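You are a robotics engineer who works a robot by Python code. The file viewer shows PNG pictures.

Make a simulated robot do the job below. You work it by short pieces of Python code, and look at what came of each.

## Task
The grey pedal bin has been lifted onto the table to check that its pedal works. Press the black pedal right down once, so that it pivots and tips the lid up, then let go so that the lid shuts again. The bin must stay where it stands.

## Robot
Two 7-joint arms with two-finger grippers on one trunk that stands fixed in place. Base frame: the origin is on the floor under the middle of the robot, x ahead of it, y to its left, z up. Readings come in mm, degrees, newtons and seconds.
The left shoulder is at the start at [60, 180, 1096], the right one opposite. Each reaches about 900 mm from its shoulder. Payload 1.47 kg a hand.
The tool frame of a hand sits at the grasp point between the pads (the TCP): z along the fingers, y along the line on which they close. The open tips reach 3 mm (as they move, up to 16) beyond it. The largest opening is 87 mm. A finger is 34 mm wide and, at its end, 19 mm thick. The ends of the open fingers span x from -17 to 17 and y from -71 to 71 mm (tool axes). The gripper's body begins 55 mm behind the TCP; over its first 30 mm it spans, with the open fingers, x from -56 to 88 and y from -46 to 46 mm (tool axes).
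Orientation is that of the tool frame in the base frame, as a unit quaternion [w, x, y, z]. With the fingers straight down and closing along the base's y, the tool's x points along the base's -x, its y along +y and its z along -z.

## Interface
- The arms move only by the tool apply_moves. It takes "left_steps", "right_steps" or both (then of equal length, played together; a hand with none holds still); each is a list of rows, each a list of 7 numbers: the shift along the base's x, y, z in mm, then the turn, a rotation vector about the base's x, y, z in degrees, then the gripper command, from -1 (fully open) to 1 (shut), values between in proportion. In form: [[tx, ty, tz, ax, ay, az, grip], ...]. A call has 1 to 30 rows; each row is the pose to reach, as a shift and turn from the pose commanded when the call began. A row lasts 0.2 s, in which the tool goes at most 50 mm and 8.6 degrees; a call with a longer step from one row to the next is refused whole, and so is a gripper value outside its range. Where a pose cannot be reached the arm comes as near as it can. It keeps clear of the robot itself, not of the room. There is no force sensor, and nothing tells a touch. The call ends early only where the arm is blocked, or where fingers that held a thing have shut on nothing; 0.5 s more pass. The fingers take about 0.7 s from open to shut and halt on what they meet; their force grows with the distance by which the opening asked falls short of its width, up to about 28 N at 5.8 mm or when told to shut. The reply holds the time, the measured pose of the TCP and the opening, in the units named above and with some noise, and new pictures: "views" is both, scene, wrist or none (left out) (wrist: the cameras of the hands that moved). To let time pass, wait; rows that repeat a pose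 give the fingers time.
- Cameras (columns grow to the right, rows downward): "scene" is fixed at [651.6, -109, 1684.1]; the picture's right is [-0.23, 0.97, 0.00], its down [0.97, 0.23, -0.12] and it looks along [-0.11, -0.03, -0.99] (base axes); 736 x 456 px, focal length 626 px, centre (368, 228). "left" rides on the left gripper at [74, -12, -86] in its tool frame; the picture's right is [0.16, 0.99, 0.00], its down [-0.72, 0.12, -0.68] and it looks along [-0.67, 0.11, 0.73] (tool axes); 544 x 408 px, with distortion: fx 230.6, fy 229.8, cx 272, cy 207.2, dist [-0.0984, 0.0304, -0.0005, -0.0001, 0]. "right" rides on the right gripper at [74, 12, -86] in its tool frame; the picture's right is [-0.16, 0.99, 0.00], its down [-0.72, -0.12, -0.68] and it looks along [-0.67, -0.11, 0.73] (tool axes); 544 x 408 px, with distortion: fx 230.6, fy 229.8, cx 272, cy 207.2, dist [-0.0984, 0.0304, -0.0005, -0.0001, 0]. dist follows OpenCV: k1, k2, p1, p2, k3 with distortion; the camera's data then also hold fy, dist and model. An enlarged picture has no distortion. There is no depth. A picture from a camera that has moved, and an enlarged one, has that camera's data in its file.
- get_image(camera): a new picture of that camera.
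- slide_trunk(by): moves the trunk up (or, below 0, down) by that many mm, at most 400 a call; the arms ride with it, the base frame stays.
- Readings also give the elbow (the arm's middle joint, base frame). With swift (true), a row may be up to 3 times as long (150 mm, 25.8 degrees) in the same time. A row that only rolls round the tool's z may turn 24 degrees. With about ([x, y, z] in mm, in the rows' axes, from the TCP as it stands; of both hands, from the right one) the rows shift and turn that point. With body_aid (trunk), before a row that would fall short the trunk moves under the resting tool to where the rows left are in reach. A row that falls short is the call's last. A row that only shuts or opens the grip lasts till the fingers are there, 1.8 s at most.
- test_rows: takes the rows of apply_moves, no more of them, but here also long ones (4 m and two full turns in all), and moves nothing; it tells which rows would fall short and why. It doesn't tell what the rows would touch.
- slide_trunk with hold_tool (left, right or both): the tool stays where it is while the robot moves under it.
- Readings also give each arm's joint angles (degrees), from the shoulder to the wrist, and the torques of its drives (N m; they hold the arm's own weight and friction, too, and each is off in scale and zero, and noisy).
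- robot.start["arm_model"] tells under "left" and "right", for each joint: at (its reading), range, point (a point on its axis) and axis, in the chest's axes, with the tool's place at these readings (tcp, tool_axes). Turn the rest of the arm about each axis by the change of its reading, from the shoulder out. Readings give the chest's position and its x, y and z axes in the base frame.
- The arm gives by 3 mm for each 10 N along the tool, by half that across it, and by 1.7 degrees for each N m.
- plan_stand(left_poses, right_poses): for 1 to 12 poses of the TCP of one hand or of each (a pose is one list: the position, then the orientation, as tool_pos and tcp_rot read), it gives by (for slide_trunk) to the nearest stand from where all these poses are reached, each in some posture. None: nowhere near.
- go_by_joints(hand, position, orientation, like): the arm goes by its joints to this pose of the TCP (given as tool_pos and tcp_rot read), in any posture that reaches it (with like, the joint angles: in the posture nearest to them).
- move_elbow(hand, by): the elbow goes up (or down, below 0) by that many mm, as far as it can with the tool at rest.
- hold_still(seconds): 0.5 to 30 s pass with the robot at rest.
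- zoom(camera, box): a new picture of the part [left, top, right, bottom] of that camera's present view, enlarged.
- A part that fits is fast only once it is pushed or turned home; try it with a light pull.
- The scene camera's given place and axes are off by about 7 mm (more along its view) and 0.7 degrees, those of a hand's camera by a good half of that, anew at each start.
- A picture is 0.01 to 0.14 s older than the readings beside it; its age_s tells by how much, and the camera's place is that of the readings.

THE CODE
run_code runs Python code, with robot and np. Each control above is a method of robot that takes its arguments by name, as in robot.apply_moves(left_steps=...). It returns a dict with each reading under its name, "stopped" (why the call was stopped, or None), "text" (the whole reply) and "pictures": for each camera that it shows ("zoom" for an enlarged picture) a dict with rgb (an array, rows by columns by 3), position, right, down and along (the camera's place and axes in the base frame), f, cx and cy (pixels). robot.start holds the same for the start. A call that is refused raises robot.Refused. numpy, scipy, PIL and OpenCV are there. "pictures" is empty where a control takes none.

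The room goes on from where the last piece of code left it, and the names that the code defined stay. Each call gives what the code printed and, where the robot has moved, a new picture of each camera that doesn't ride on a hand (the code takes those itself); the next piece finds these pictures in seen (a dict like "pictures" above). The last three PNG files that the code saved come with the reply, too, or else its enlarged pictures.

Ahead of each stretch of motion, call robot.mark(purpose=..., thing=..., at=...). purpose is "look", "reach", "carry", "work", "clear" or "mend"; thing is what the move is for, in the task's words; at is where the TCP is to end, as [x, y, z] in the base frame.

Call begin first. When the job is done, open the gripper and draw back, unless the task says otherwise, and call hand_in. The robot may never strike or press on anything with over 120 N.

Request:
begin()

```text
The code runs in /workdir/runs/start0.
time_s: 0.0
left_tool_pos: [588.2, 173.0, 1001.3]
left_tcp_rot: [0.0, 0.0, 1.0, 0.0]
left_width: 86.7
left_joint angles: [-7.2, 36.2, -4.1, 92.8, -21.8, 54.4, 17.2]
left_joint torques: [-6.07, -16.13, 3.3, -8.67, -0.14, 0.1, 0.16]
left_elbow: [303.7, 245.5, 1359.0]
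right_tool_pos: [512.5, -373.8, 1058.1]
right_tcp_rot: [0.0, 0.0, 1.0, 0.0]
right_width: 86.6
right_joint angles: [8.6, 19.3, -9.4, 98.1, -19.0, 58.2, -7.9]
right_joint torques: [-4.63, -14.68, 2.76, -6.84, -0.01, 0.02, -0.12]
right_elbow: [211.2, -322.2, 1397.6]
trunk travel left (down, up): [-96.0, 134.0]
chest position: [29.8, -0.1, 1096.0]
chest axes: [[1.0, 0.0, 0.0], [0.0, 1.0, 0.0], [0.0, 0.0, 1.0]]
at 0 s; pictures: scene
```

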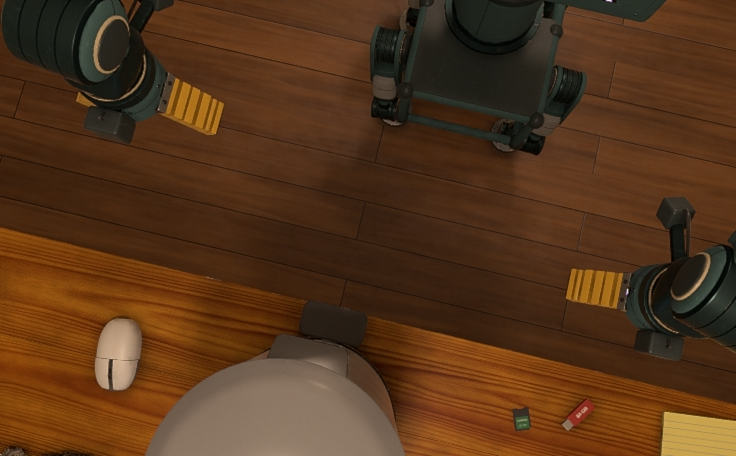

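```python
from PIL import Image
import json
print(robot.start.keys())
print(robot.start['arm_model'])
P={}
for c in ['scene','left','right']:
    r=robot.get_image(camera=c)
    p=r['pictures'][c]; P[c]=p
    print(c,{k:v for k,v in p.items() if k!='rgb'})
    im=Image.fromarray(p['rgb']); im.resize((im.width*2,im.height*2),Image.LANCZOS).save(f'{c}0.png')
```

```text
dict_keys(['stopped', 'text', 'time_s', 'left_tool_pos', 'left_tcp_rot', 'left_width', 'left_joint angles', 'left_joint torques', 'left_elbow', 'right_tool_pos', 'right_tcp_rot', 'right_width', 'right_joint angles', 'right_joint torques', 'right_elbow', 'trunk travel left (down, up)', 'chest position', 'chest axes', 'pictures', 'arm_model'])
{'left': {'at': [-7.16, 36.23, -4.05, 92.83, -21.84, 54.44, 17.19], 'range': [[-129.0, 129.0], [-84.0, 118.0], [-147.0, 147.0], [2.0, 147.0], [-164.0, 164.0], [-115.0, 115.0], [-172.0, 172.0]], 'point': [[30.0, 122.9, -155.6], [30.0, 179.7, 0.0], [94.0, 202.3, 85.5], [273.8, 246.5, 264.6], [380.8, 228.0, 230.4], [558.4, 173.1, 97.5], [558.4, 173.1, 27.5]], 'axis': [[0.0, 0.3429, 0.9394], [0.1246, 0.9321, -0.3402], [-0.5865, -0.2074, -0.783], [0.0677, 0.9507, -0.3026], [-0.7772, 0.2405, 0.5816], [0.2956, 0.9553, 0.0], [0.0, 0.0, 1.0]], 'slides': [False, False, False, False, False, False, False], 'tcp': [558.4, 173.1, -94.9], 'tool_axes': [[-1.0, 0.0, 0.0], [0.0, 1.0, 0.0], [0.0, 0.0, -1.0]]}, 'right': {'at': [8.58, 19.29, -9.38, 98.1, -18.95, 58.17, -7.88], 'range': [[-129.0, 129.0], [-84.0, 118.0], [-147.0, 147.0], [2.0, 147.0], [-164.0, 164.0], [-115.0, 115.0], [-172.0, 172.0]], 'point': [[30.0, -122.9, -155.6], [30.0, -179.7, 0.0], [65.7, -220.1, 95.0], [182.5, -320.7, 301.3], [289.9, -347.9, 274.7], [482.2, -374.5, 154.2], [482.2, -374.5, 84.2]], 'axis': [[0.0, 0.3429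, -0.9394], [0.1492, 0.9289, 0.3391], [0.3266, -0.37, 0.8698], [0.2993, 0.9133, 0.2761], [0.8416, -0.1163, -0.5274], [0.137, 0.9906, 0.0002], [0.0, 0.0002, -1.0]], 'slides': [False, False, False, False, False, False, False], 'tcp': [482.2, -374.4, -38.2], 'tool_axes': [[-1.0, -0.0001, 0.0], [-0.0001, 1.0, 0.0002], [0.0, 0.0002, -1.0]]}}
scene {'position': array([ 651.6, -109. , 1684.1]), 'right': array([-0.2285,  0.9735,  0.    ]), 'down': array([ 0.967 ,  0.227 , -0.1157]), 'along': array([-0.1127, -0.0264, -0.9933]), 'f': 626.4, 'cx': 368.0, 'cy': 228.0, 'age_s': 0.062}
left {'position': array([ 514.5,  162.8, 1087.7]), 'right': array([-1.588e-01,  9.873e-01,  5.000e-04]), 'down': array([0.7241, 0.1162, 0.6798]), 'along': array([ 0.6711,  0.1082, -0.7334]), 'f': 230.6, 'cx': 272.0, 'cy': 207.2, 'fy': 229.8, 'dist': array([-0.0984,  0.0304, -0.0005, -0.0001,  0.    ]), 'model': 'radial', 'age_s': 0.042}
right {'position': array([ 438.8, -363.3, 1144.3]), 'right': array([ 1.571e-01,  9.876e-01, -8.000e-04]), 'down': array([ 0.7249, -0.1148,  0.6792]), 'along': array([ 0.6707, -0.1073, -0.7339]), 'f': 230.6, 'cx': 272.0, 'cy': 207.2, 'fy': 229.8, 'dist': array([-0.0984,  0.0304, -0.0005, -0.0001,  0.    ]), 'model': 'radial', 'age_s': 0.034}
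at 0 s; pictures: scene0.png, left0.png, right0.png
```

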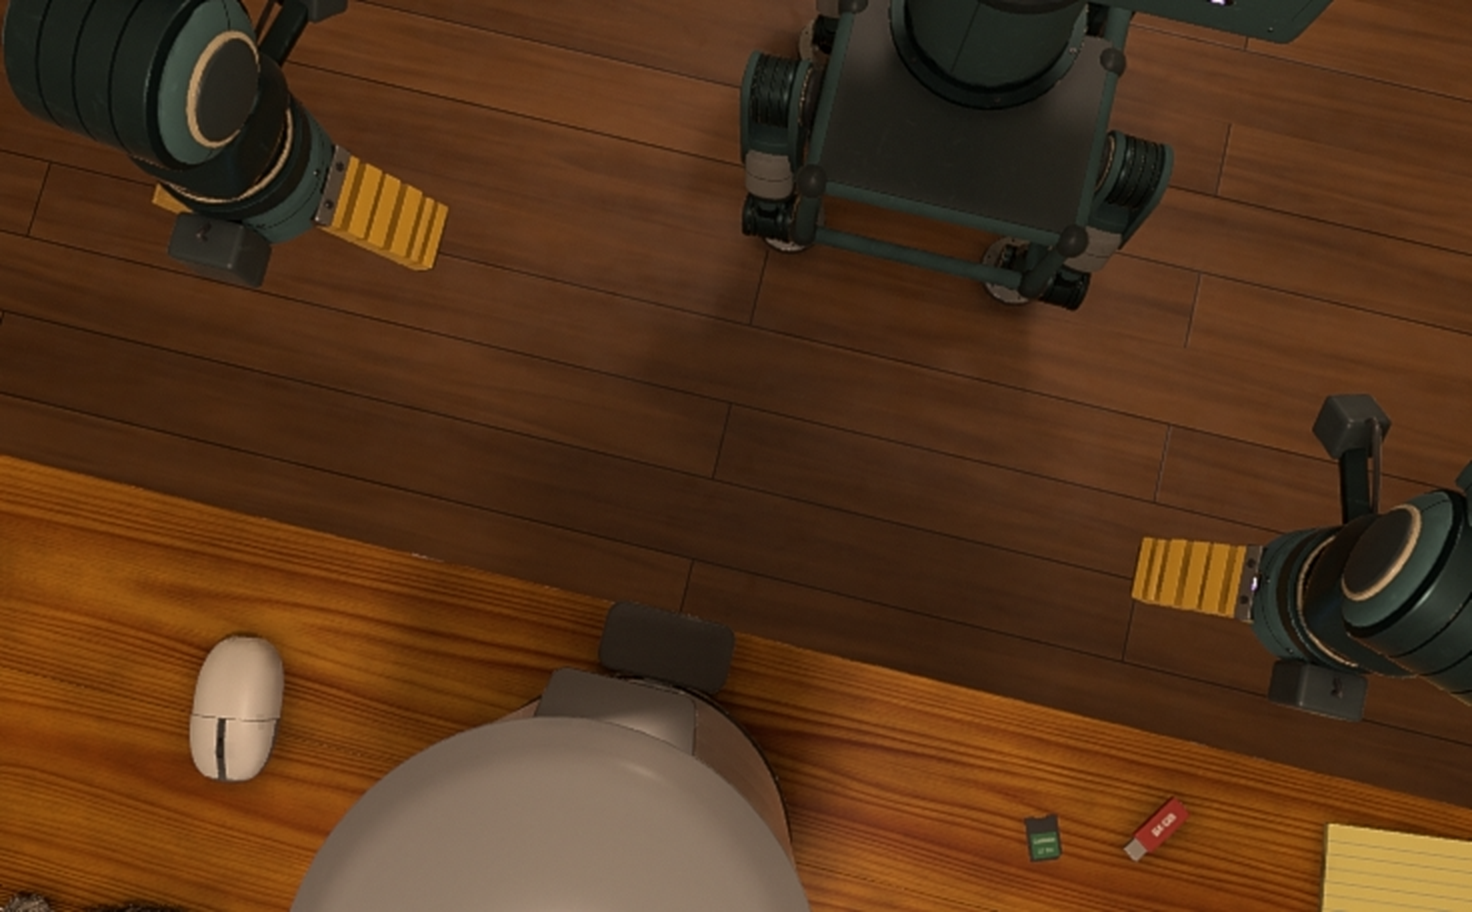

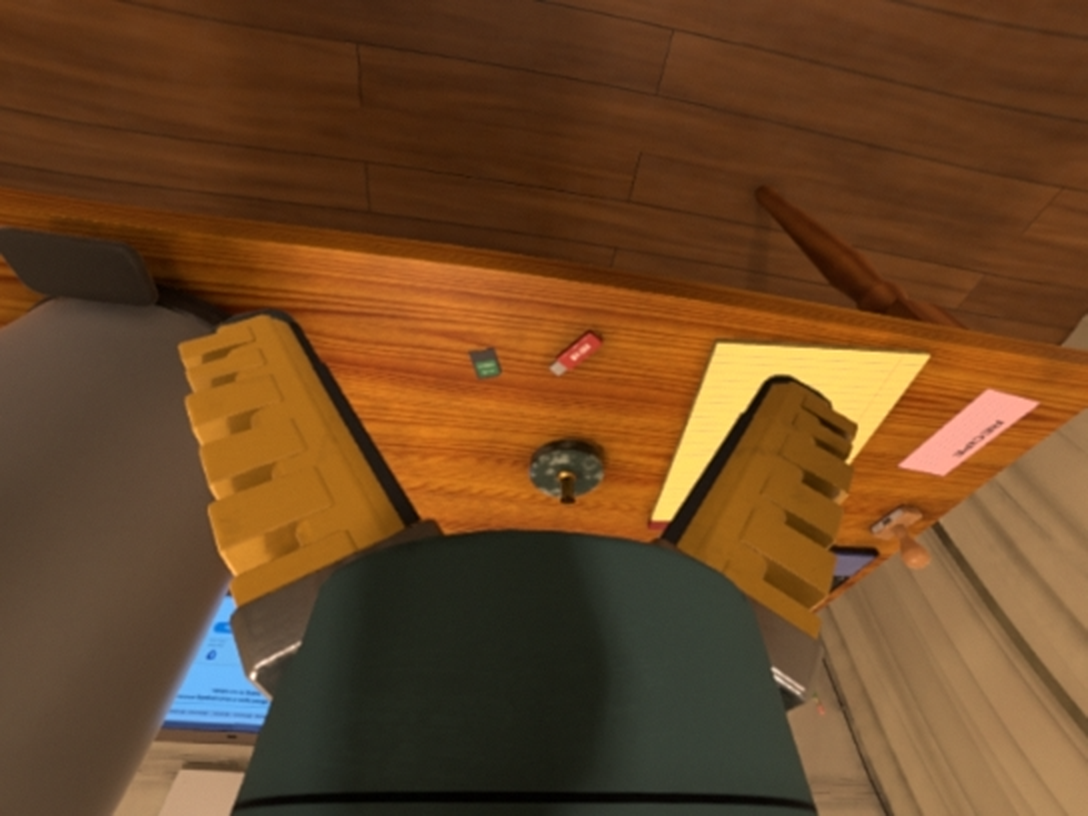

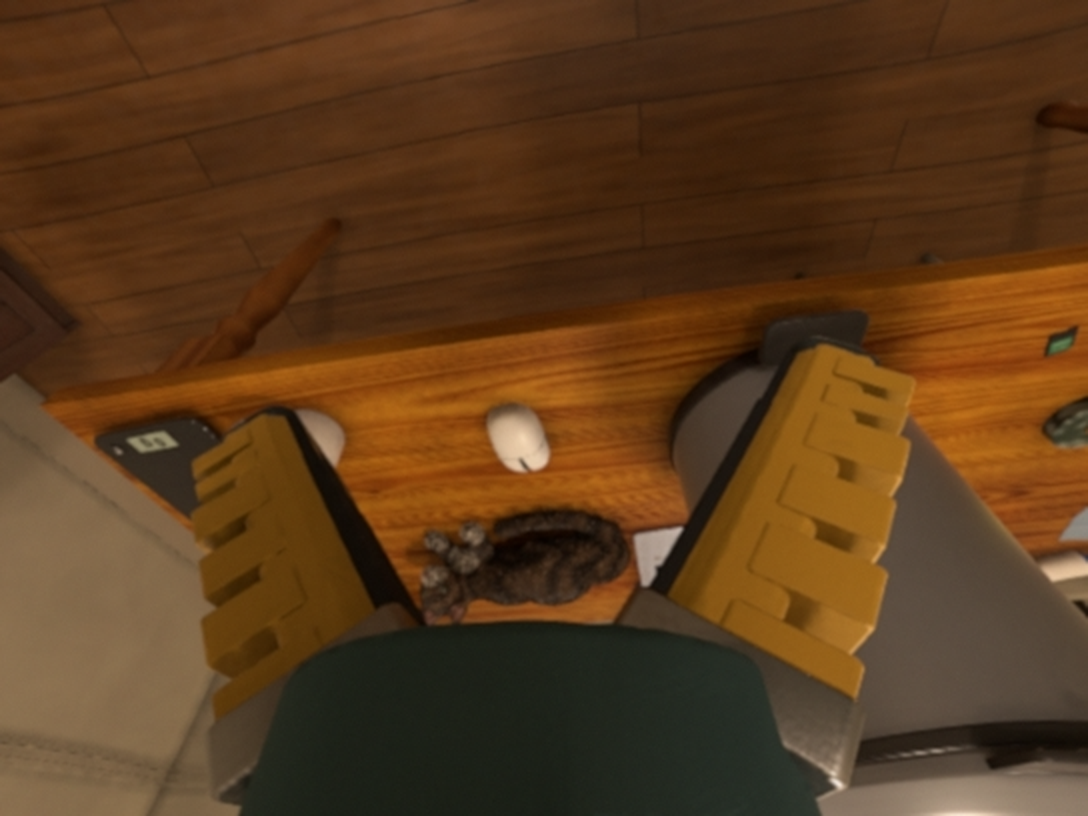

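```python
Z={}
for c,b in [('scene',[260,280,410,400]),('left',[0,90,130,190]),('right',[330,120,470,225])]:
    r=robot.zoom(camera=c,box=b)
    p=r['pictures']['zoom']; Z[c]=p
    print(c,p['rgb'].shape,{k:v for k,v in p.items() if k!='rgb'})
    g=(255*(p['rgb']/255.)**0.65).astype(np.uint8)
    Image.fromarray(g).save(f'z{c}.png')
```

```text
scene (456, 736, 3) {'position': array([ 651.6, -109. , 1684.1]), 'right': array([-0.2285,  0.9735,  0.    ]), 'down': array([ 0.967 ,  0.227 , -0.1157]), 'along': array([-0.1127, -0.0264, -0.9933]), 'f': 2380.4, 'cx': 493.4, 'cy': -197.6, 'age_s': 0.062}
left (410, 544, 3) {'position': array([ 514.5,  162.8, 1087.7]), 'right': array([-1.588e-01,  9.873e-01,  5.000e-04]), 'down': array([0.7241, 0.1162, 0.6798]), 'along': array([ 0.6711,  0.1082, -0.7334]), 'f': 846.5, 'cx': 1084.3, 'cy': 470.7, 'age_s': 0.042}
right (410, 544, 3) {'position': array([ 438.8, -363.3, 1144.3]), 'right': array([ 1.571e-01,  9.876e-01, -8.000e-04]), 'down': array([ 0.7249, -0.1148,  0.6792]), 'along': array([ 0.6707, -0.1073, -0.7339]), 'f': 813.9, 'cx': -206.3, 'cy': 336.5, 'age_s': 0.034}
at 0 s; pictures: zscene.png, zleft.png, zright.png
```

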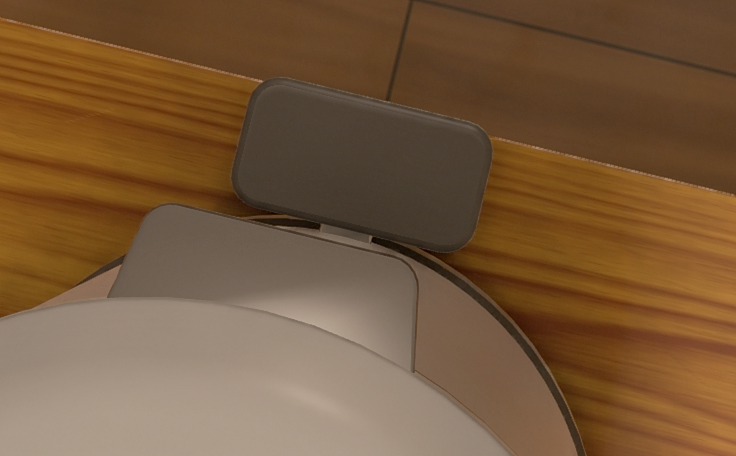

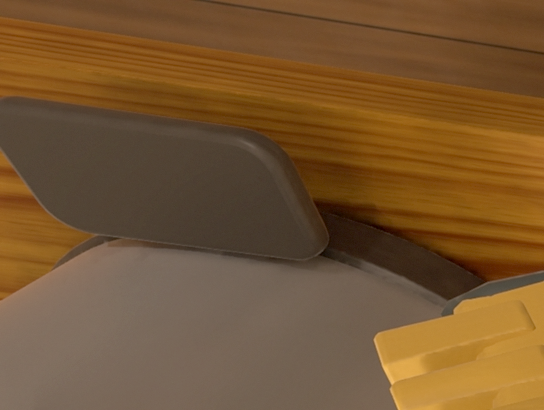

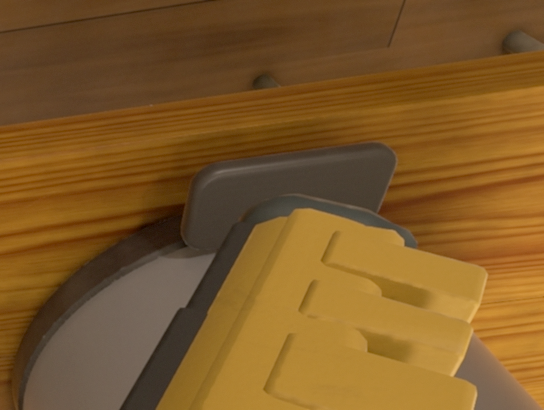

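```python
import cv2
def ray(p,u,v):
    if 'dist' in p and p.get('dist') is not None:
        K=np.array([[p['f'],0,p['cx']],[0,p['fy'],p['cy']],[0,0,1]])
        x,y=cv2.undistortPointsIter(np.array([[[u,v]]],float),K,np.array(p['dist']),None,None,(3,100,1e-9))[0,0] if hasattr(cv2,'undistortPointsIter') else cv2.undistortPoints(np.array([[[u,v]]],float),K,np.array(p['dist']))[0,0]
    else:
        x=(u-p['cx'])/p['f']; y=(v-p['cy'])/p['f']
    d=x*np.array(p['right'])+y*np.array(p['down'])+np.array(p['along'])
    return np.array(p['position'],float),d/np.linalg.norm(d)
def tri(*rs):
    A=np.zeros((3,3));b=np.zeros(3)
    for o,d in rs:
        M=np.eye(3)-np.outer(d,d);A+=M;b+=M@o
    x=np.linalg.solve(A,b)
    return x.round(1),[round(float(np.linalg.norm(np.cross(x-o,d))),1) for o,d in rs]
def onz(r,z):
    o,d=r; return (o+d*(z-o[2])/d[2]).round(1)
S,L,R=Z['scene'],Z['left'],Z['right']
print('nl',tri(ray(S,497,127),ray(L,272,132),ray(R,403,140)),tri(ray(L,272,132),ray(R,403,140)))
print('nr',tri(ray(S,256,74),ray(L,-25,95),ray(R,194,166)))
print('fl',tri(ray(S,470,257),ray(L,335,265)))
print('fr',tri(ray(S,227,203),ray(L,58,228),ray(R,180,252)))
print('sd',tri(ray(P['scene'],521.5,419),ray(P['left'],242.5,181.5),ray(P['right'],530.5,171)))
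print('usb',tri(ray(P['scene'],578.5,414),ray(P['left'],288.5,176.5)))
print('mouse',tri(ray(P['scene'],111,359),ray(P['right'],260,229)))
Z2={}
for c,b in [('right',[410,310,544,408]),('left',[0,250,200,408]),('scene',[130,290,430,456])]:
    r=robot.zoom(camera=c,box=b)
    p=r['pictures']['zoom']; Z2[c]=p
    g=(255*(p['rgb']/255.)**0.65).astype(np.uint8)
    Image.fromarray(g).save(f'z2{c}.png')
```

```text
nl (array([ 673.5, -103.2,  790.4]), [5.2, 3.2, 6.1]) (array([ 677.5, -102.9,  788.2]), [3.6, 3.6])
nr (array([ 675.2, -197.5,  788.6]), [5.7, 2.2, 5.7])
fl (array([ 720. , -100.2,  792.2]), [4.0, 4.0])
fr (array([ 723.8, -197.2,  792.9]), [6.2, 2.5, 7.4])
sd (array([769.4, 146.7, 754.2]), [3.9, 4.2, 6.7])
usb (array([740.6, 226.4, 754.8]), [2.4, 2.4])
mouse (array([ 812. , -444.4,  799.8]), [6.2, 6.2])
at 0 s; pictures: z2right.png, z2left.png, z2scene.png
```

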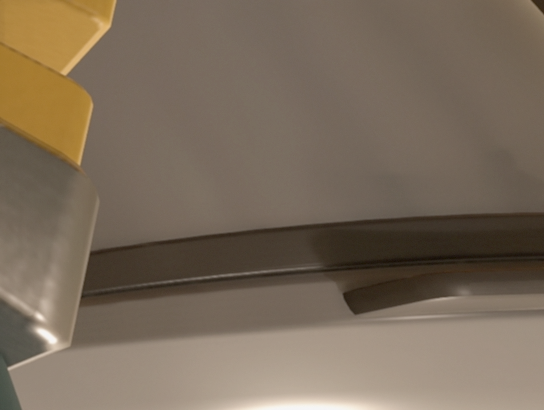

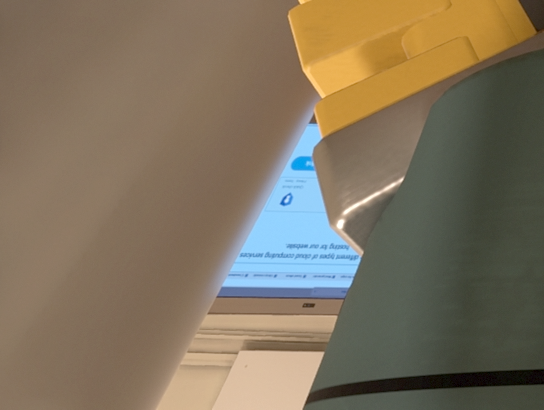

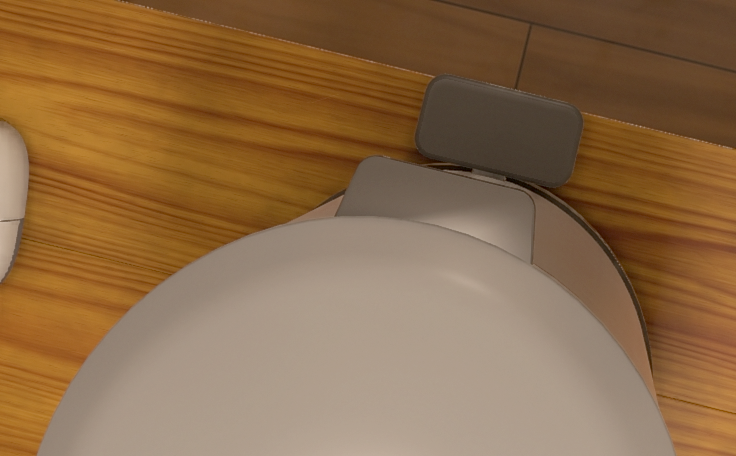

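```python
print('lip junction',tri(ray(Z2['scene'],335,216),ray(Z2['right'],355,315)))
print('lip corner',tri(ray(Z2['scene'],367,157),ray(Z2['right'],440,297)))
from scipy.optimize import least_squares
def circ(pts):
    pts=np.array(pts)[:,:2]
    r=least_squares(lambda q:np.linalg.norm(pts-q[:2],axis=1)-q[2],[850,-150,120]);return r.x.round(1)
lid=[(38,455),(75,385),(130,312),(210,252),(290,224),(360,215),(450,228),(532,263),(600,322),(650,390),(676,455)]
for z in [1080,1110,1140,1170]:
    print(z,circ([onz(ray(Z2['scene'],*q),z) for q in lid]))
base=[(322,204),(346,190),(440,163),(530,183),(580,217),(620,265),(645,325),(653,370)]
print(circ([onz(ray(Z2['scene'],*q),770) for q in base]))
print('edge',[onz(ray(S,*q),752) for q in [(0,18),(736,194)]])
print('edge L',[onz(ray(L,*q),752) for q in [(0,50),(544,133)]])
print('edge R',[onz(ray(R,*q),752) for q in [(0,158),(544,80)]])
print('base bottom L',[onz(ray(L,*q),752) for q in [(330,212),(420,243),(485,282)]])
print('base bottom R',[onz(ray(R,*q),752) for q in [(180,215),(100,245),(40,305),(15,380)]])
from scipy.spatial.transform import Rotation as Rot
def q2R(q): return Rot.from_quat([q[1],q[2],q[3],q[0]])
def R2q(r): x,y,z,w=r.as_quat(); return [w,x,y,z]
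R0=q2R([0,0,1,0])
for tilt in [25,30,35,40]:
    r=Rot.from_rotvec([0,-tilt,0],degrees=True)*R0
    print(tilt,r.as_matrix()[:,2].round(2))
    p0=np.array(robot.start['right_tool_pos'])
    rows=[list(np.array(p)-p0)+[0,-tilt,0,1] for p in [[660,-150,860],[688,-150,810],[688,-150,765]]]
    print(robot.test_rows(right_steps=rows)['text'])
```

```text
lip junction (array([ 725.2, -191.1, 1110.8]), [5.7, 5.7])
lip corner (array([ 702.2, -185.1, 1110.7]), [6.1, 6.1])
1080 [ 846.3 -151.3  126.2]
1110 [ 836.7 -149.2  120. ]
1140 [ 827.  -147.1  113.7]
1170 [ 817.3 -145.   107.5]
[ 839.  -149.3  121.6]
edge [array([ 672.3, -301.8,  752. ]), array([672.9,  -7.6, 752. ])]
edge L [array([ 675.7, -217.5,  752. ]), array([676. , -27.1, 752. ])]
edge R [array([ 683.8, -288.6,  752. ]), array([681.6, -16.2, 752. ])]
base bottom L [array([ 725.3, -124.9,  752. ]), array([734.6, -92.8, 752. ]), array([750.4, -71. , 752. ])]
base bottom R [array([ 737.9, -185.6,  752. ]), array([ 752.6, -229.1,  752. ]), array([ 794.9, -262.2,  752. ]), array([ 861.7, -276.1,  752. ])]
25 [ 0.42  0.   -0.91]
every row is in reach
30 [ 0.5   0.   -0.87]
every row is in reach
35 [ 0.57  0.   -0.82]
every row is in reach
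40 [ 0.64  0.   -0.77]
every row is in reach
at 0 s; pictures: scene
```

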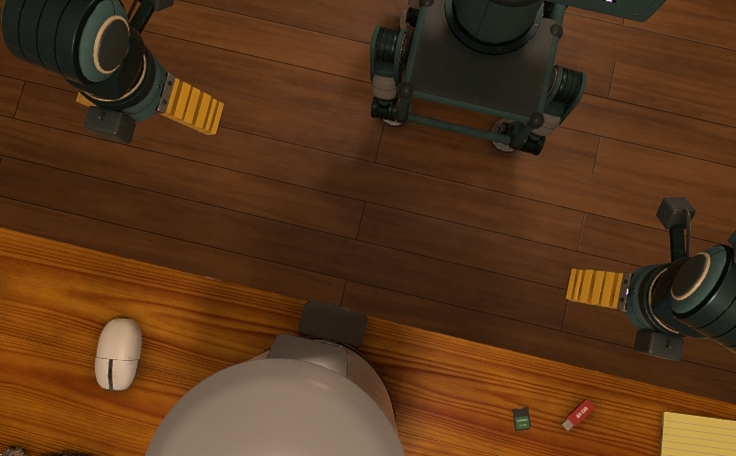

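```python
cur=np.array(robot.start['right_tool_pos'],float)
tgt=np.array([682,-150,842.])
n=12
s=[(lambda t:3*t*t-2*t**3)((i+1)/n) for i in range(n)]
rows=[[float(v) for v in (tgt-cur)*k]+[0,-35*k,0,1] for k in s]
print(robot.test_rows(right_steps=rows)['text'])
robot.mark(purpose='reach',thing='black pedal',at=tgt.tolist())
r=robot.apply_moves(right_steps=rows,views='both')
print(r['text']); cur=tgt.copy(); H=r
p=r['pictures']['right']
def save(p,name,k=1,g=0.7):
    im=Image.fromarray((255*(p['rgb']/255.)**g).astype(np.uint8)); im.resize((im.width*k,im.height*k),Image.LANCZOS).save(name)
save(p,'r1.png',2)
ZL1=robot.zoom(camera='left',box=[0,90,130,190])['pictures']['zoom'];save(ZL1,'l1.png',2)
ZS1=robot.zoom(camera='scene',box=[260,280,410,400])['pictures']['zoom'];save(ZS1,'s1.png',1)
```

```text
every row is in reach
time_s: 2.8
left_tool_pos: [588.3, 173.2, 1001.2]
left_tcp_rot: [0.0, 0.0, 1.0, 0.0]
left_width: 86.7
left_joint angles: [-7.2, 36.2, -4.1, 92.8, -21.8, 54.4, 17.2]
left_joint torques: [-5.04, -16.07, 3.9, -8.81, -0.1, 0.11, 0.13]
left_elbow: [303.7, 245.5, 1359.0]
right_tool_pos: [681.3, -151.9, 841.0]
right_tcp_rot: [0.3, -0.002, 0.954, -0.001]
right_width: 0.0
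right_joint angles: [-21.2, 60.1, -30.5, 96.8, -21.6, -6.7, 28.2]
right_joint torques: [-7.37, -19.75, -1.66, -5.09, 0.11, -0.64, -0.06]
right_elbow: [374.4, -135.2, 1274.8]
right joints allow a turn about the tool's z of: [310.0, -300.0]
trunk travel left (down, up): [-96.0, 134.0]
chest position: [30.0, -0.0, 1096.0]
chest axes: [[1.0, 0.0, -0.0002], [0.0, 1.0, -0.0001], [0.0002, 0.0001, 1.0]]
at 3 s; pictures: scene, r1.png, l1.png, s1.png
```

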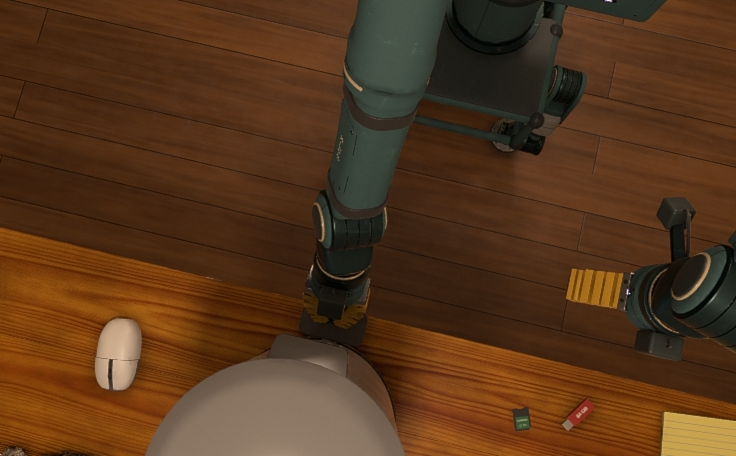

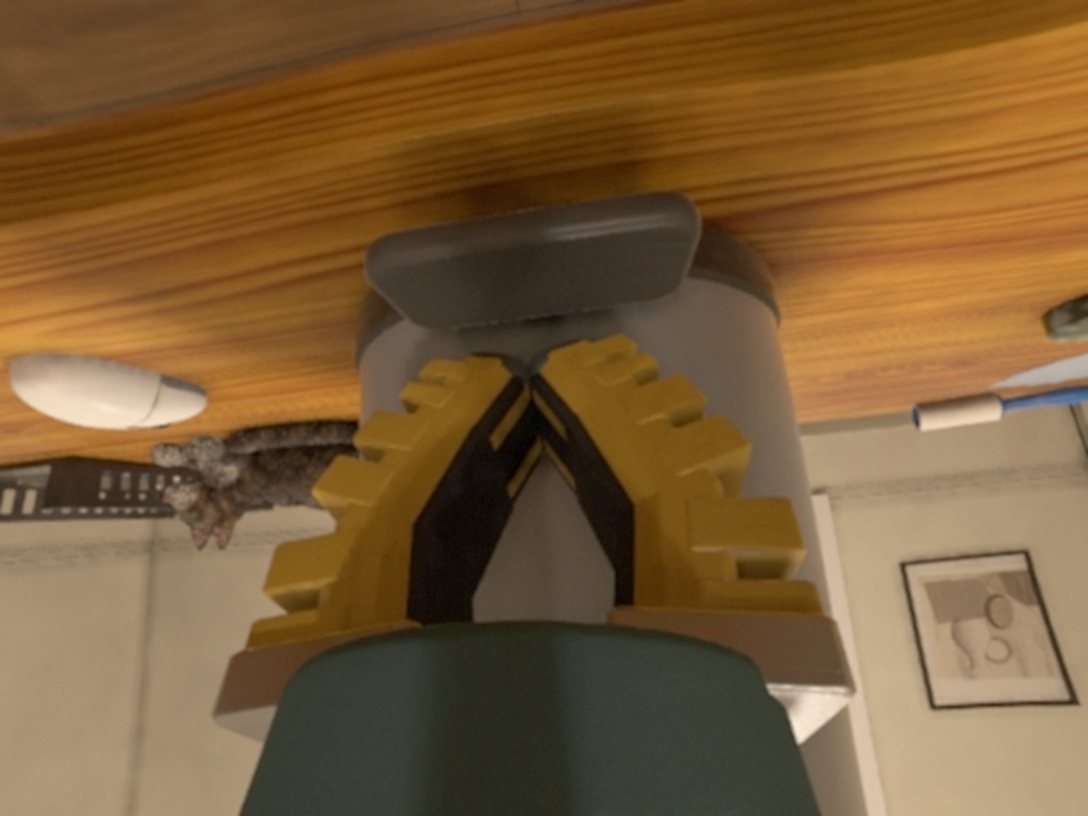

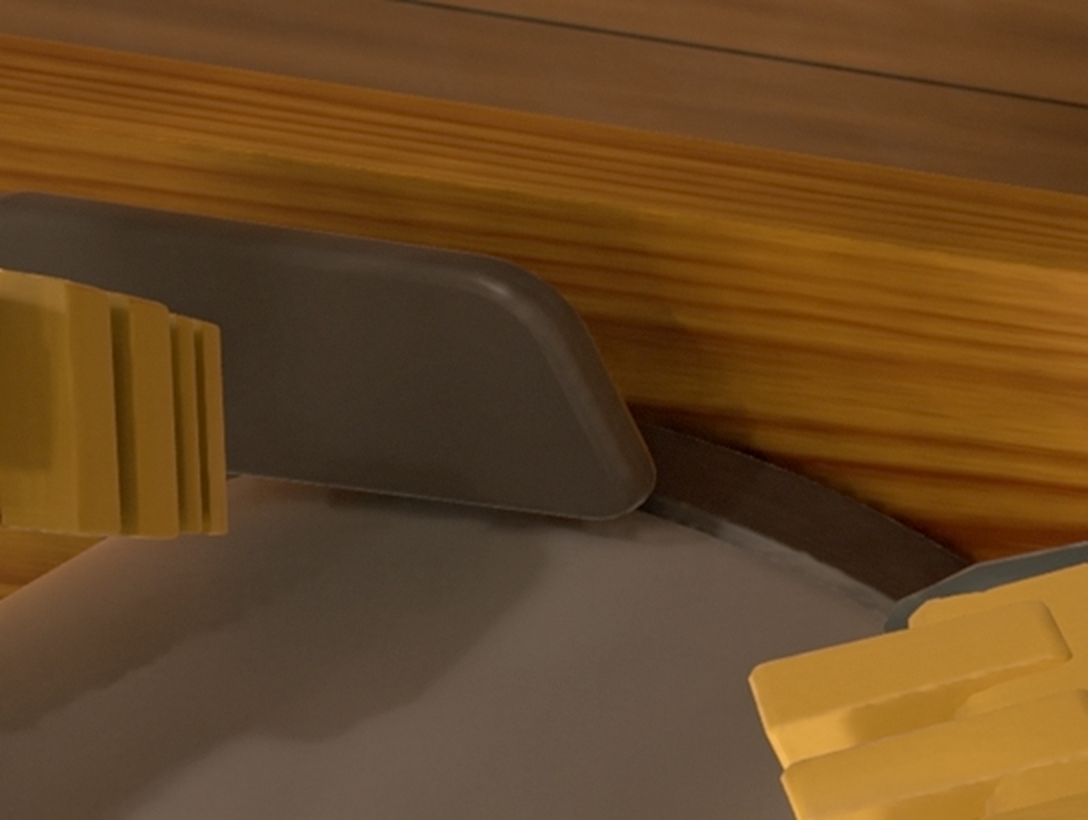

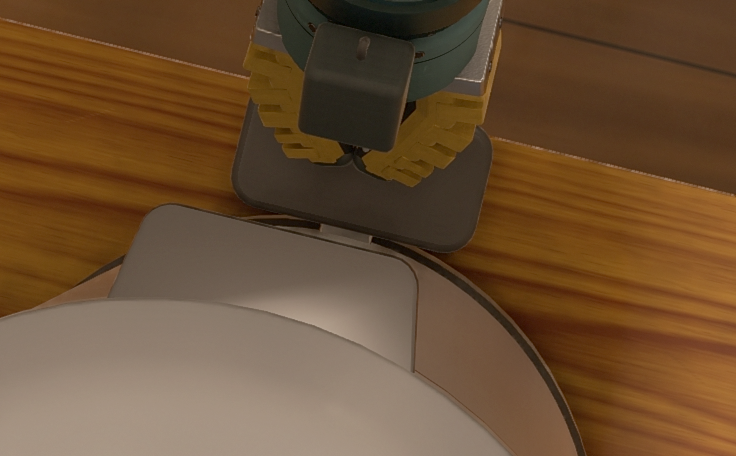

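```python
ZR1=robot.zoom(camera='right',box=[170,60,390,225])['pictures']['zoom'];save(ZR1,'zr1.png',2,0.6)
print({k:v for k,v in ZR1.items() if k!='rgb'})
p=H['pictures']['right']
print('nl',tri(ray(S,497,127),ray(L,272,132),ray(p,351,102)))
print('nr',tri(ray(S,256,74),ray(L,-25,95),ray(p,178,129)))
print('fl',tri(ray(S,470,257),ray(L,335,265),ray(p,340,146)))
print('fr',tri(ray(S,227,203),ray(L,58,228),ray(p,208,166)))
print('tip front',onz(ray(ZS1,352,168),838))
print('table edge', onz(ray(p,250,55),752),onz(ray(p,250,55),748))
T=[]
for i in range(5):
    r=robot.get_image(camera='scene'); print(r.get('right_joint torques'),r.get('right_tool_pos'),r.get('time_s'))
```

```text
{'position': array([ 572.3, -139.7,  869.7]), 'right': array([0.1256, 0.9882, 0.0868]), 'down': array([ 0.2048, -0.1114,  0.9724]), 'along': array([ 0.9707, -0.1044, -0.2164]), 'f': 539.2, 'cx': 251.4, 'cy': 366.1, 'age_s': 0.038}
nl (array([ 672. , -103. ,  793.8]), [3.8, 5.3, 5.9])
nr (array([ 672.2, -194.1,  795.6]), [2.7, 5.4, 4.5])
fl (array([ 720.6, -101.5,  795.6]), [4.2, 5.3, 4.6])
fr (array([ 719.4, -194.6,  798.1]), [1.8, 5.2, 5.4])
tip front [ 692.9 -150.3  838. ]
table edge [ 679.7 -156.2  752. ] [ 683.3 -156.8  748. ]
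None None None
None None None
None None None
None None None
None None None
at 3 s; pictures: zr1.png
```

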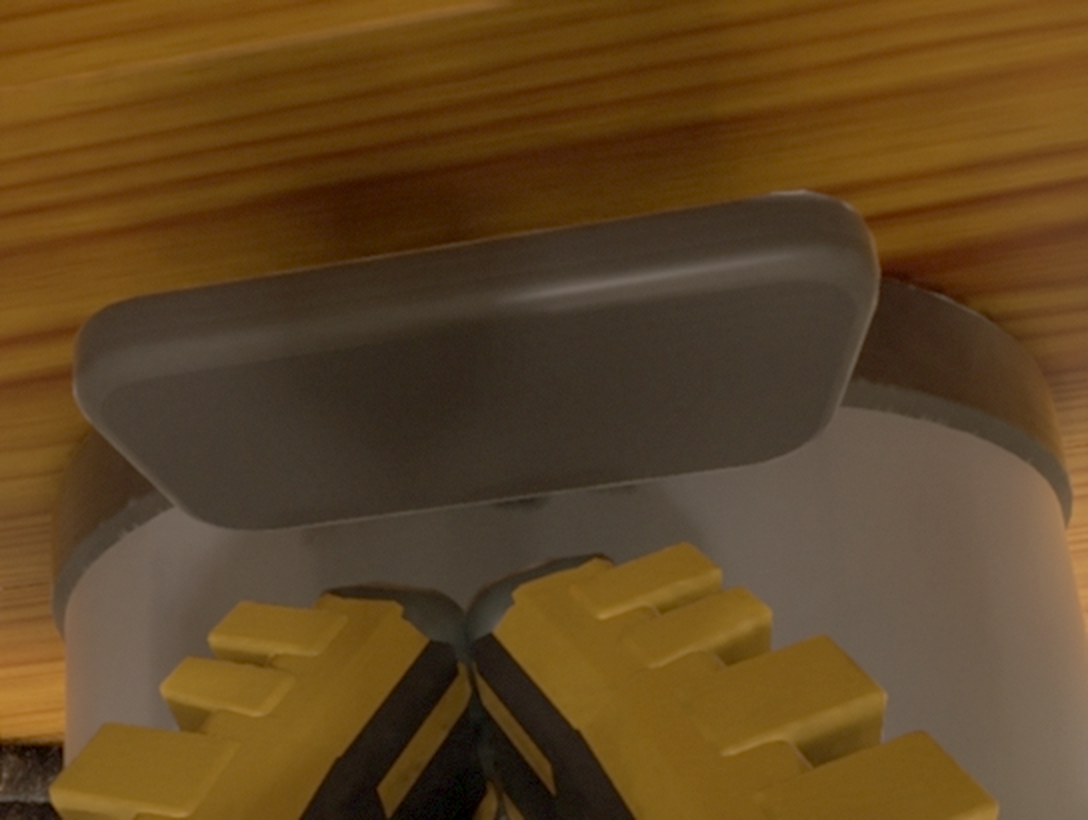

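```python
AM=robot.start['arm_model']['right']
def jac(r):
    q=np.array(r['right_joint angles'])-np.array(AM['at'])
    pts=np.array(AM['point'],float);ax=np.array(AM['axis'],float);tcp=np.array(AM['tcp'],float)
    for i in range(7):
        Rr=Rot.from_rotvec(ax[i]*q[i],degrees=True);o=pts[i].copy()
        for j in range(i+1,7):
            pts[j]=Rr.apply(pts[j]-o)+o;ax[j]=Rr.apply(ax[j])
        tcp=Rr.apply(tcp-o)+o
    return np.array([np.cross(ax[i],tcp-pts[i])/1000 for i in range(7)])
def force(r,r0):
    J=jac(r);d=np.array(r['right_joint torques'])-np.array(r0['right_joint torques'])
    w=np.array([1,1,1,1.5,4,4,4.])
    return np.linalg.lstsq(J*w[:,None],d*w,rcond=None)[0].round(1),d.round(2)
def go(pts):
    global cur
    rows=[[float(v) for v in np.array(p)-cur]+[0,0,0,1] for p in pts]
    r=robot.apply_moves(right_steps=rows,views='both'); cur=np.array(pts[-1],float)
    print(r['stopped'],r['time_s'],r['right_tool_pos'],r['right_tcp_rot'],r['right_width'],force(r,H))
    return r
def look(tag):
    a=robot.zoom(camera='right',box=[150,90,390,270])['pictures']['zoom'];save(a,f'r{tag}.png',2,0.6)
    b=robot.zoom(camera='left',box=[0,90,130,190])['pictures']['zoom'];save(b,f'l{tag}.png',2)
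    c=robot.zoom(camera='scene',box=[260,280,410,400])['pictures']['zoom'];save(c,f's{tag}.png',1)
    return a,b,c
robot.mark(purpose='work',thing='black pedal',at=[696,-149,788])
M2=go([[688,-149.5,834],[694,-149,822],[696,-149,812],[696,-149,806],[696,-149,801],[696,-149,796],[696,-149,792],[696,-149,788]])
V2=look(2)
```

```text
None 4.9 [696.8, -148.8, 793.2] [0.302, -0.002, 0.953, -0.001] 0.0 (array([  0.4,   0.5, -10.7]), array([ 2.38,  5.96,  1.31,  3.  , -0.11,  0.91, -0.04]))
at 5 s; pictures: scene, r2.png, l2.png, s2.png
```

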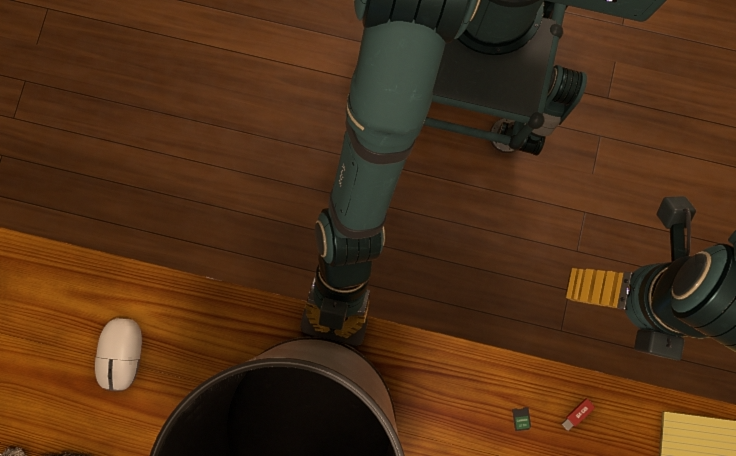

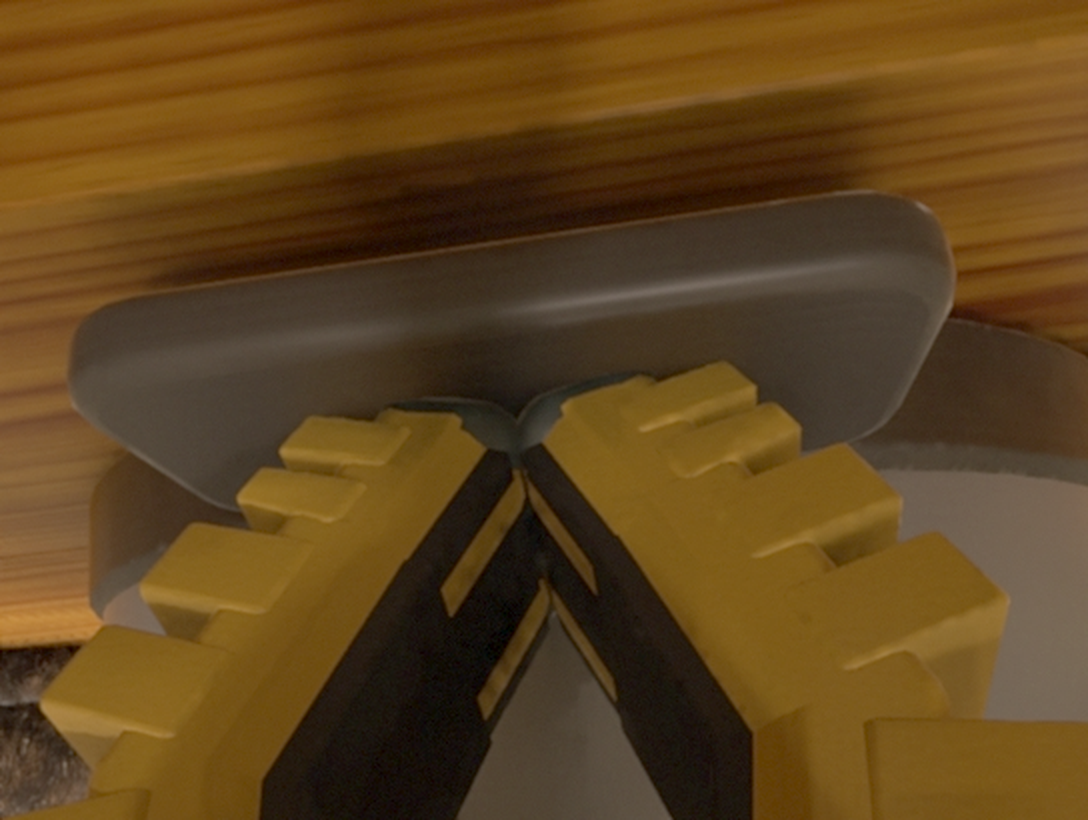

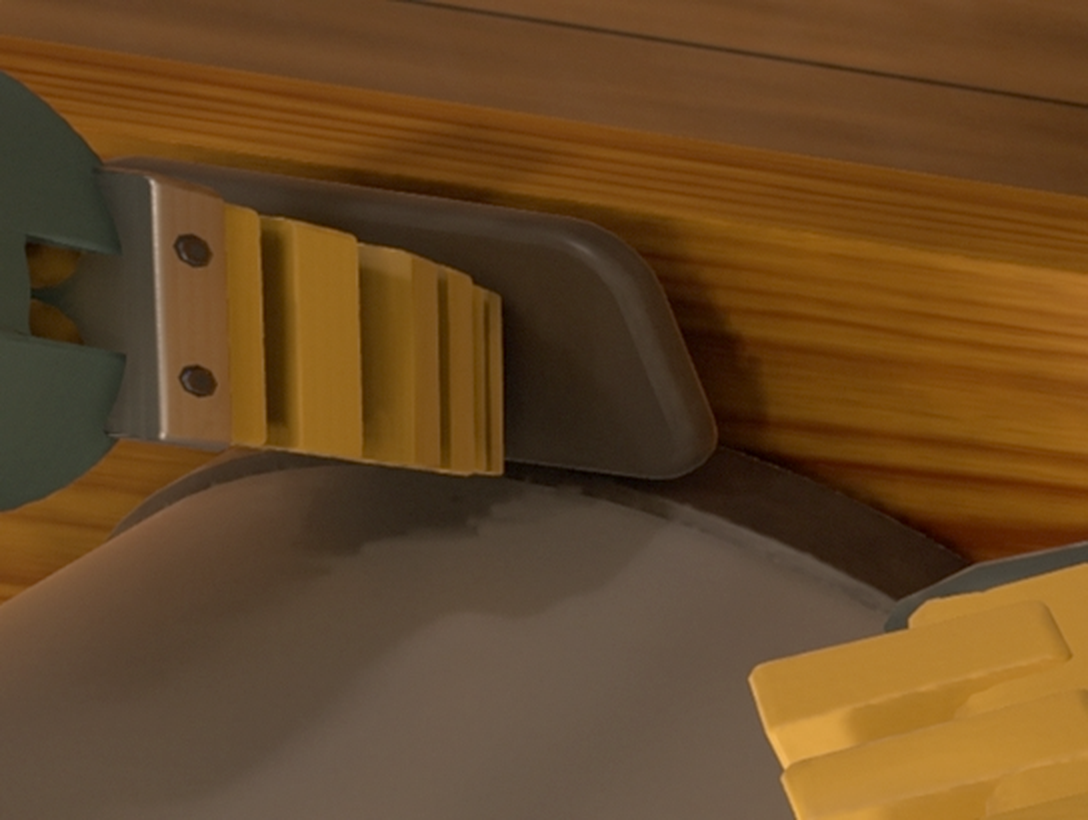

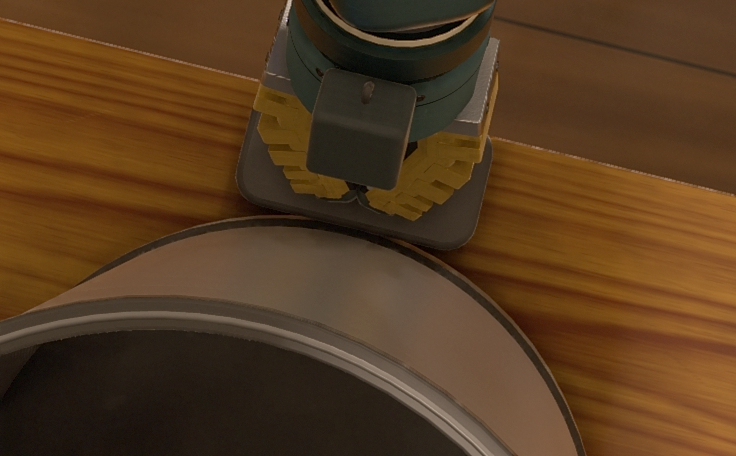

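```python
def ony(r,y):
    o,d=r; return (o+d*(y-o[1])/d[1]).round(1)
print('corner before',ony(ray(ZL1,497/2,287/2),-107),'now',ony(ray(V2[1],582/2,248/2),-107))
print('far corner before',ony(ray(ZL1,655/2,475/2),-103),'now',ony(ray(V2[1],717/2,437/2),-103))
robot.mark(purpose='work',thing='black pedal',at=[696,-149,782])
M3=go([[696,-149,785],[696,-149,782]])
V3=look(3)
```

```text
corner before [ 676.9 -107.   792.4] now [ 676.3 -107.   772.8]
far corner before [ 717.  -103.   783.8] now [ 716.3 -103.   766.8]
None 6.1 [696.5, -149.7, 785.4] [0.302, -0.002, 0.953, -0.001] 0.0 (array([-1.7,  0.1, -6.4]), array([ 2.02,  3.96,  1.1 ,  2.7 , -0.12,  0.82, -0.04]))
at 6 s; pictures: scene, r3.png, l3.png, s3.png
```

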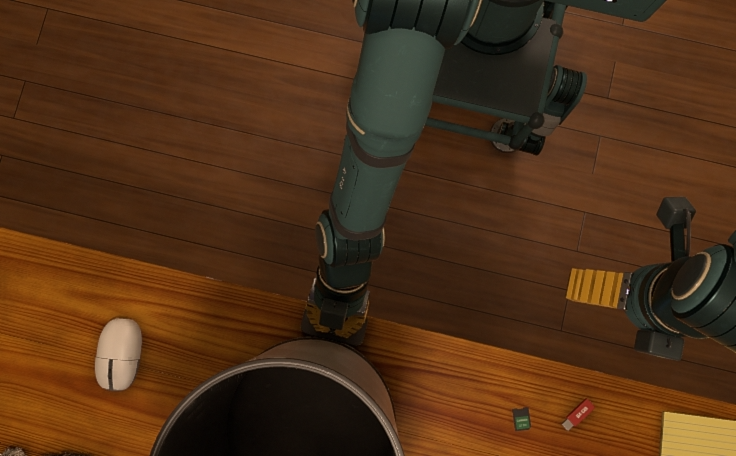

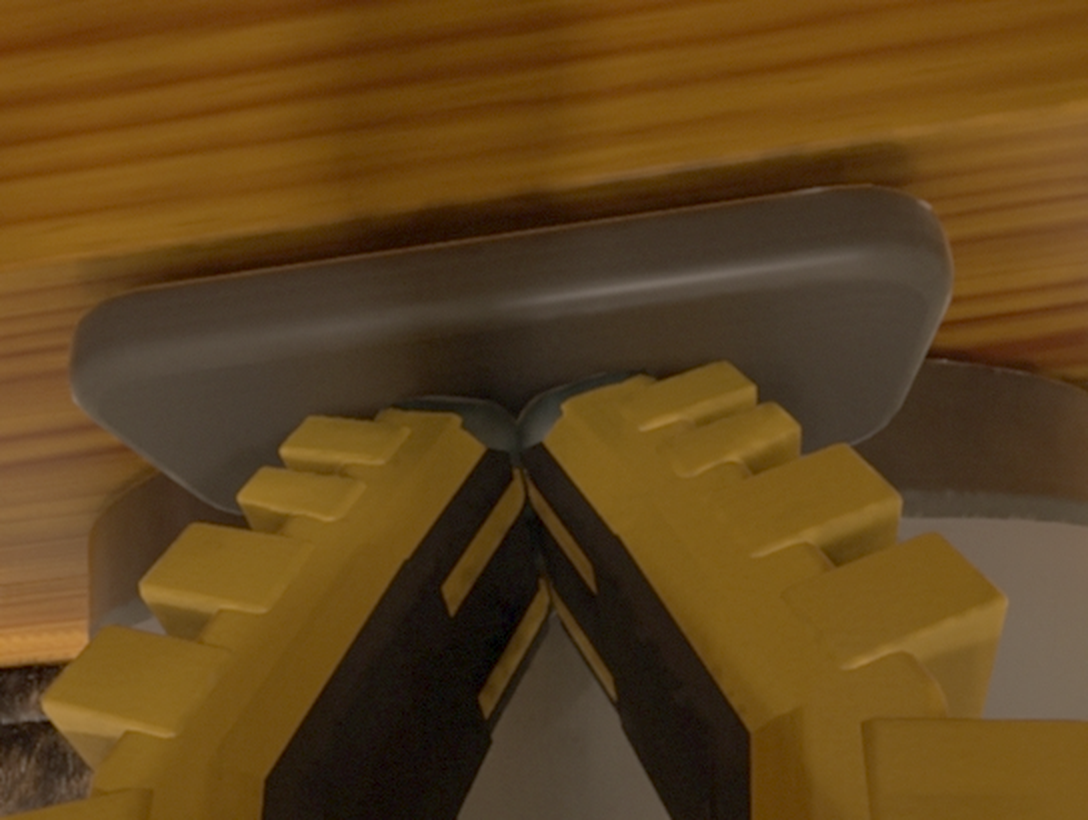

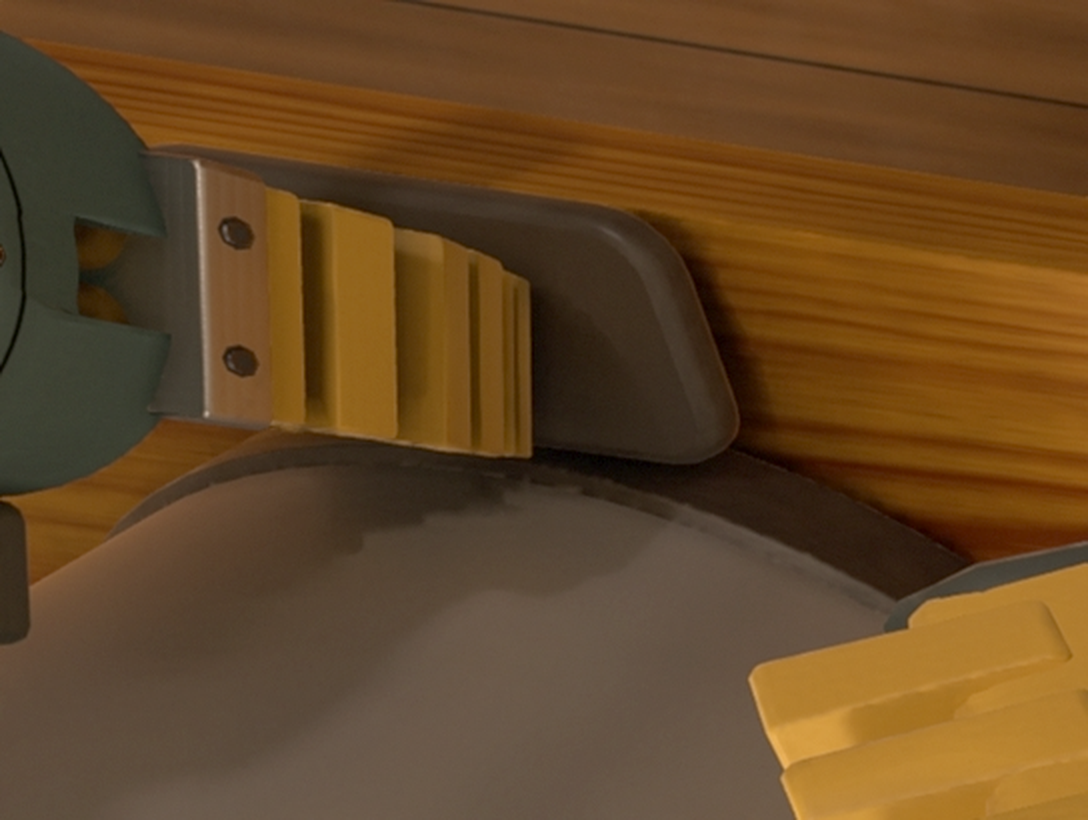

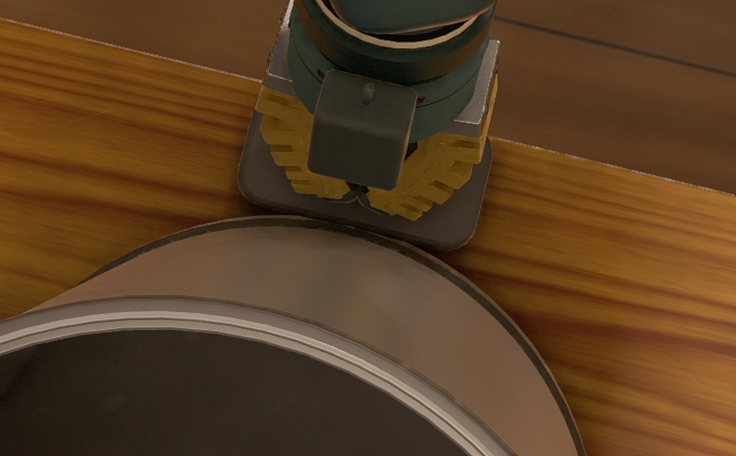

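```python
robot.mark(purpose='work',thing='black pedal',at=[696,-149,775])
M4=go([[696,-149,778],[696,-149,775]])
V4=look(4)
```

```text
None 7.1 [696.5, -149.4, 783.0] [0.303, -0.002, 0.953, 0.0] 0.0 (array([ -0.8,   0.6, -14.3]), array([ 3.37,  8.36,  1.84,  4.63, -0.16,  1.39, -0.06]))
at 7 s; pictures: scene, r4.png, l4.png, s4.png
```

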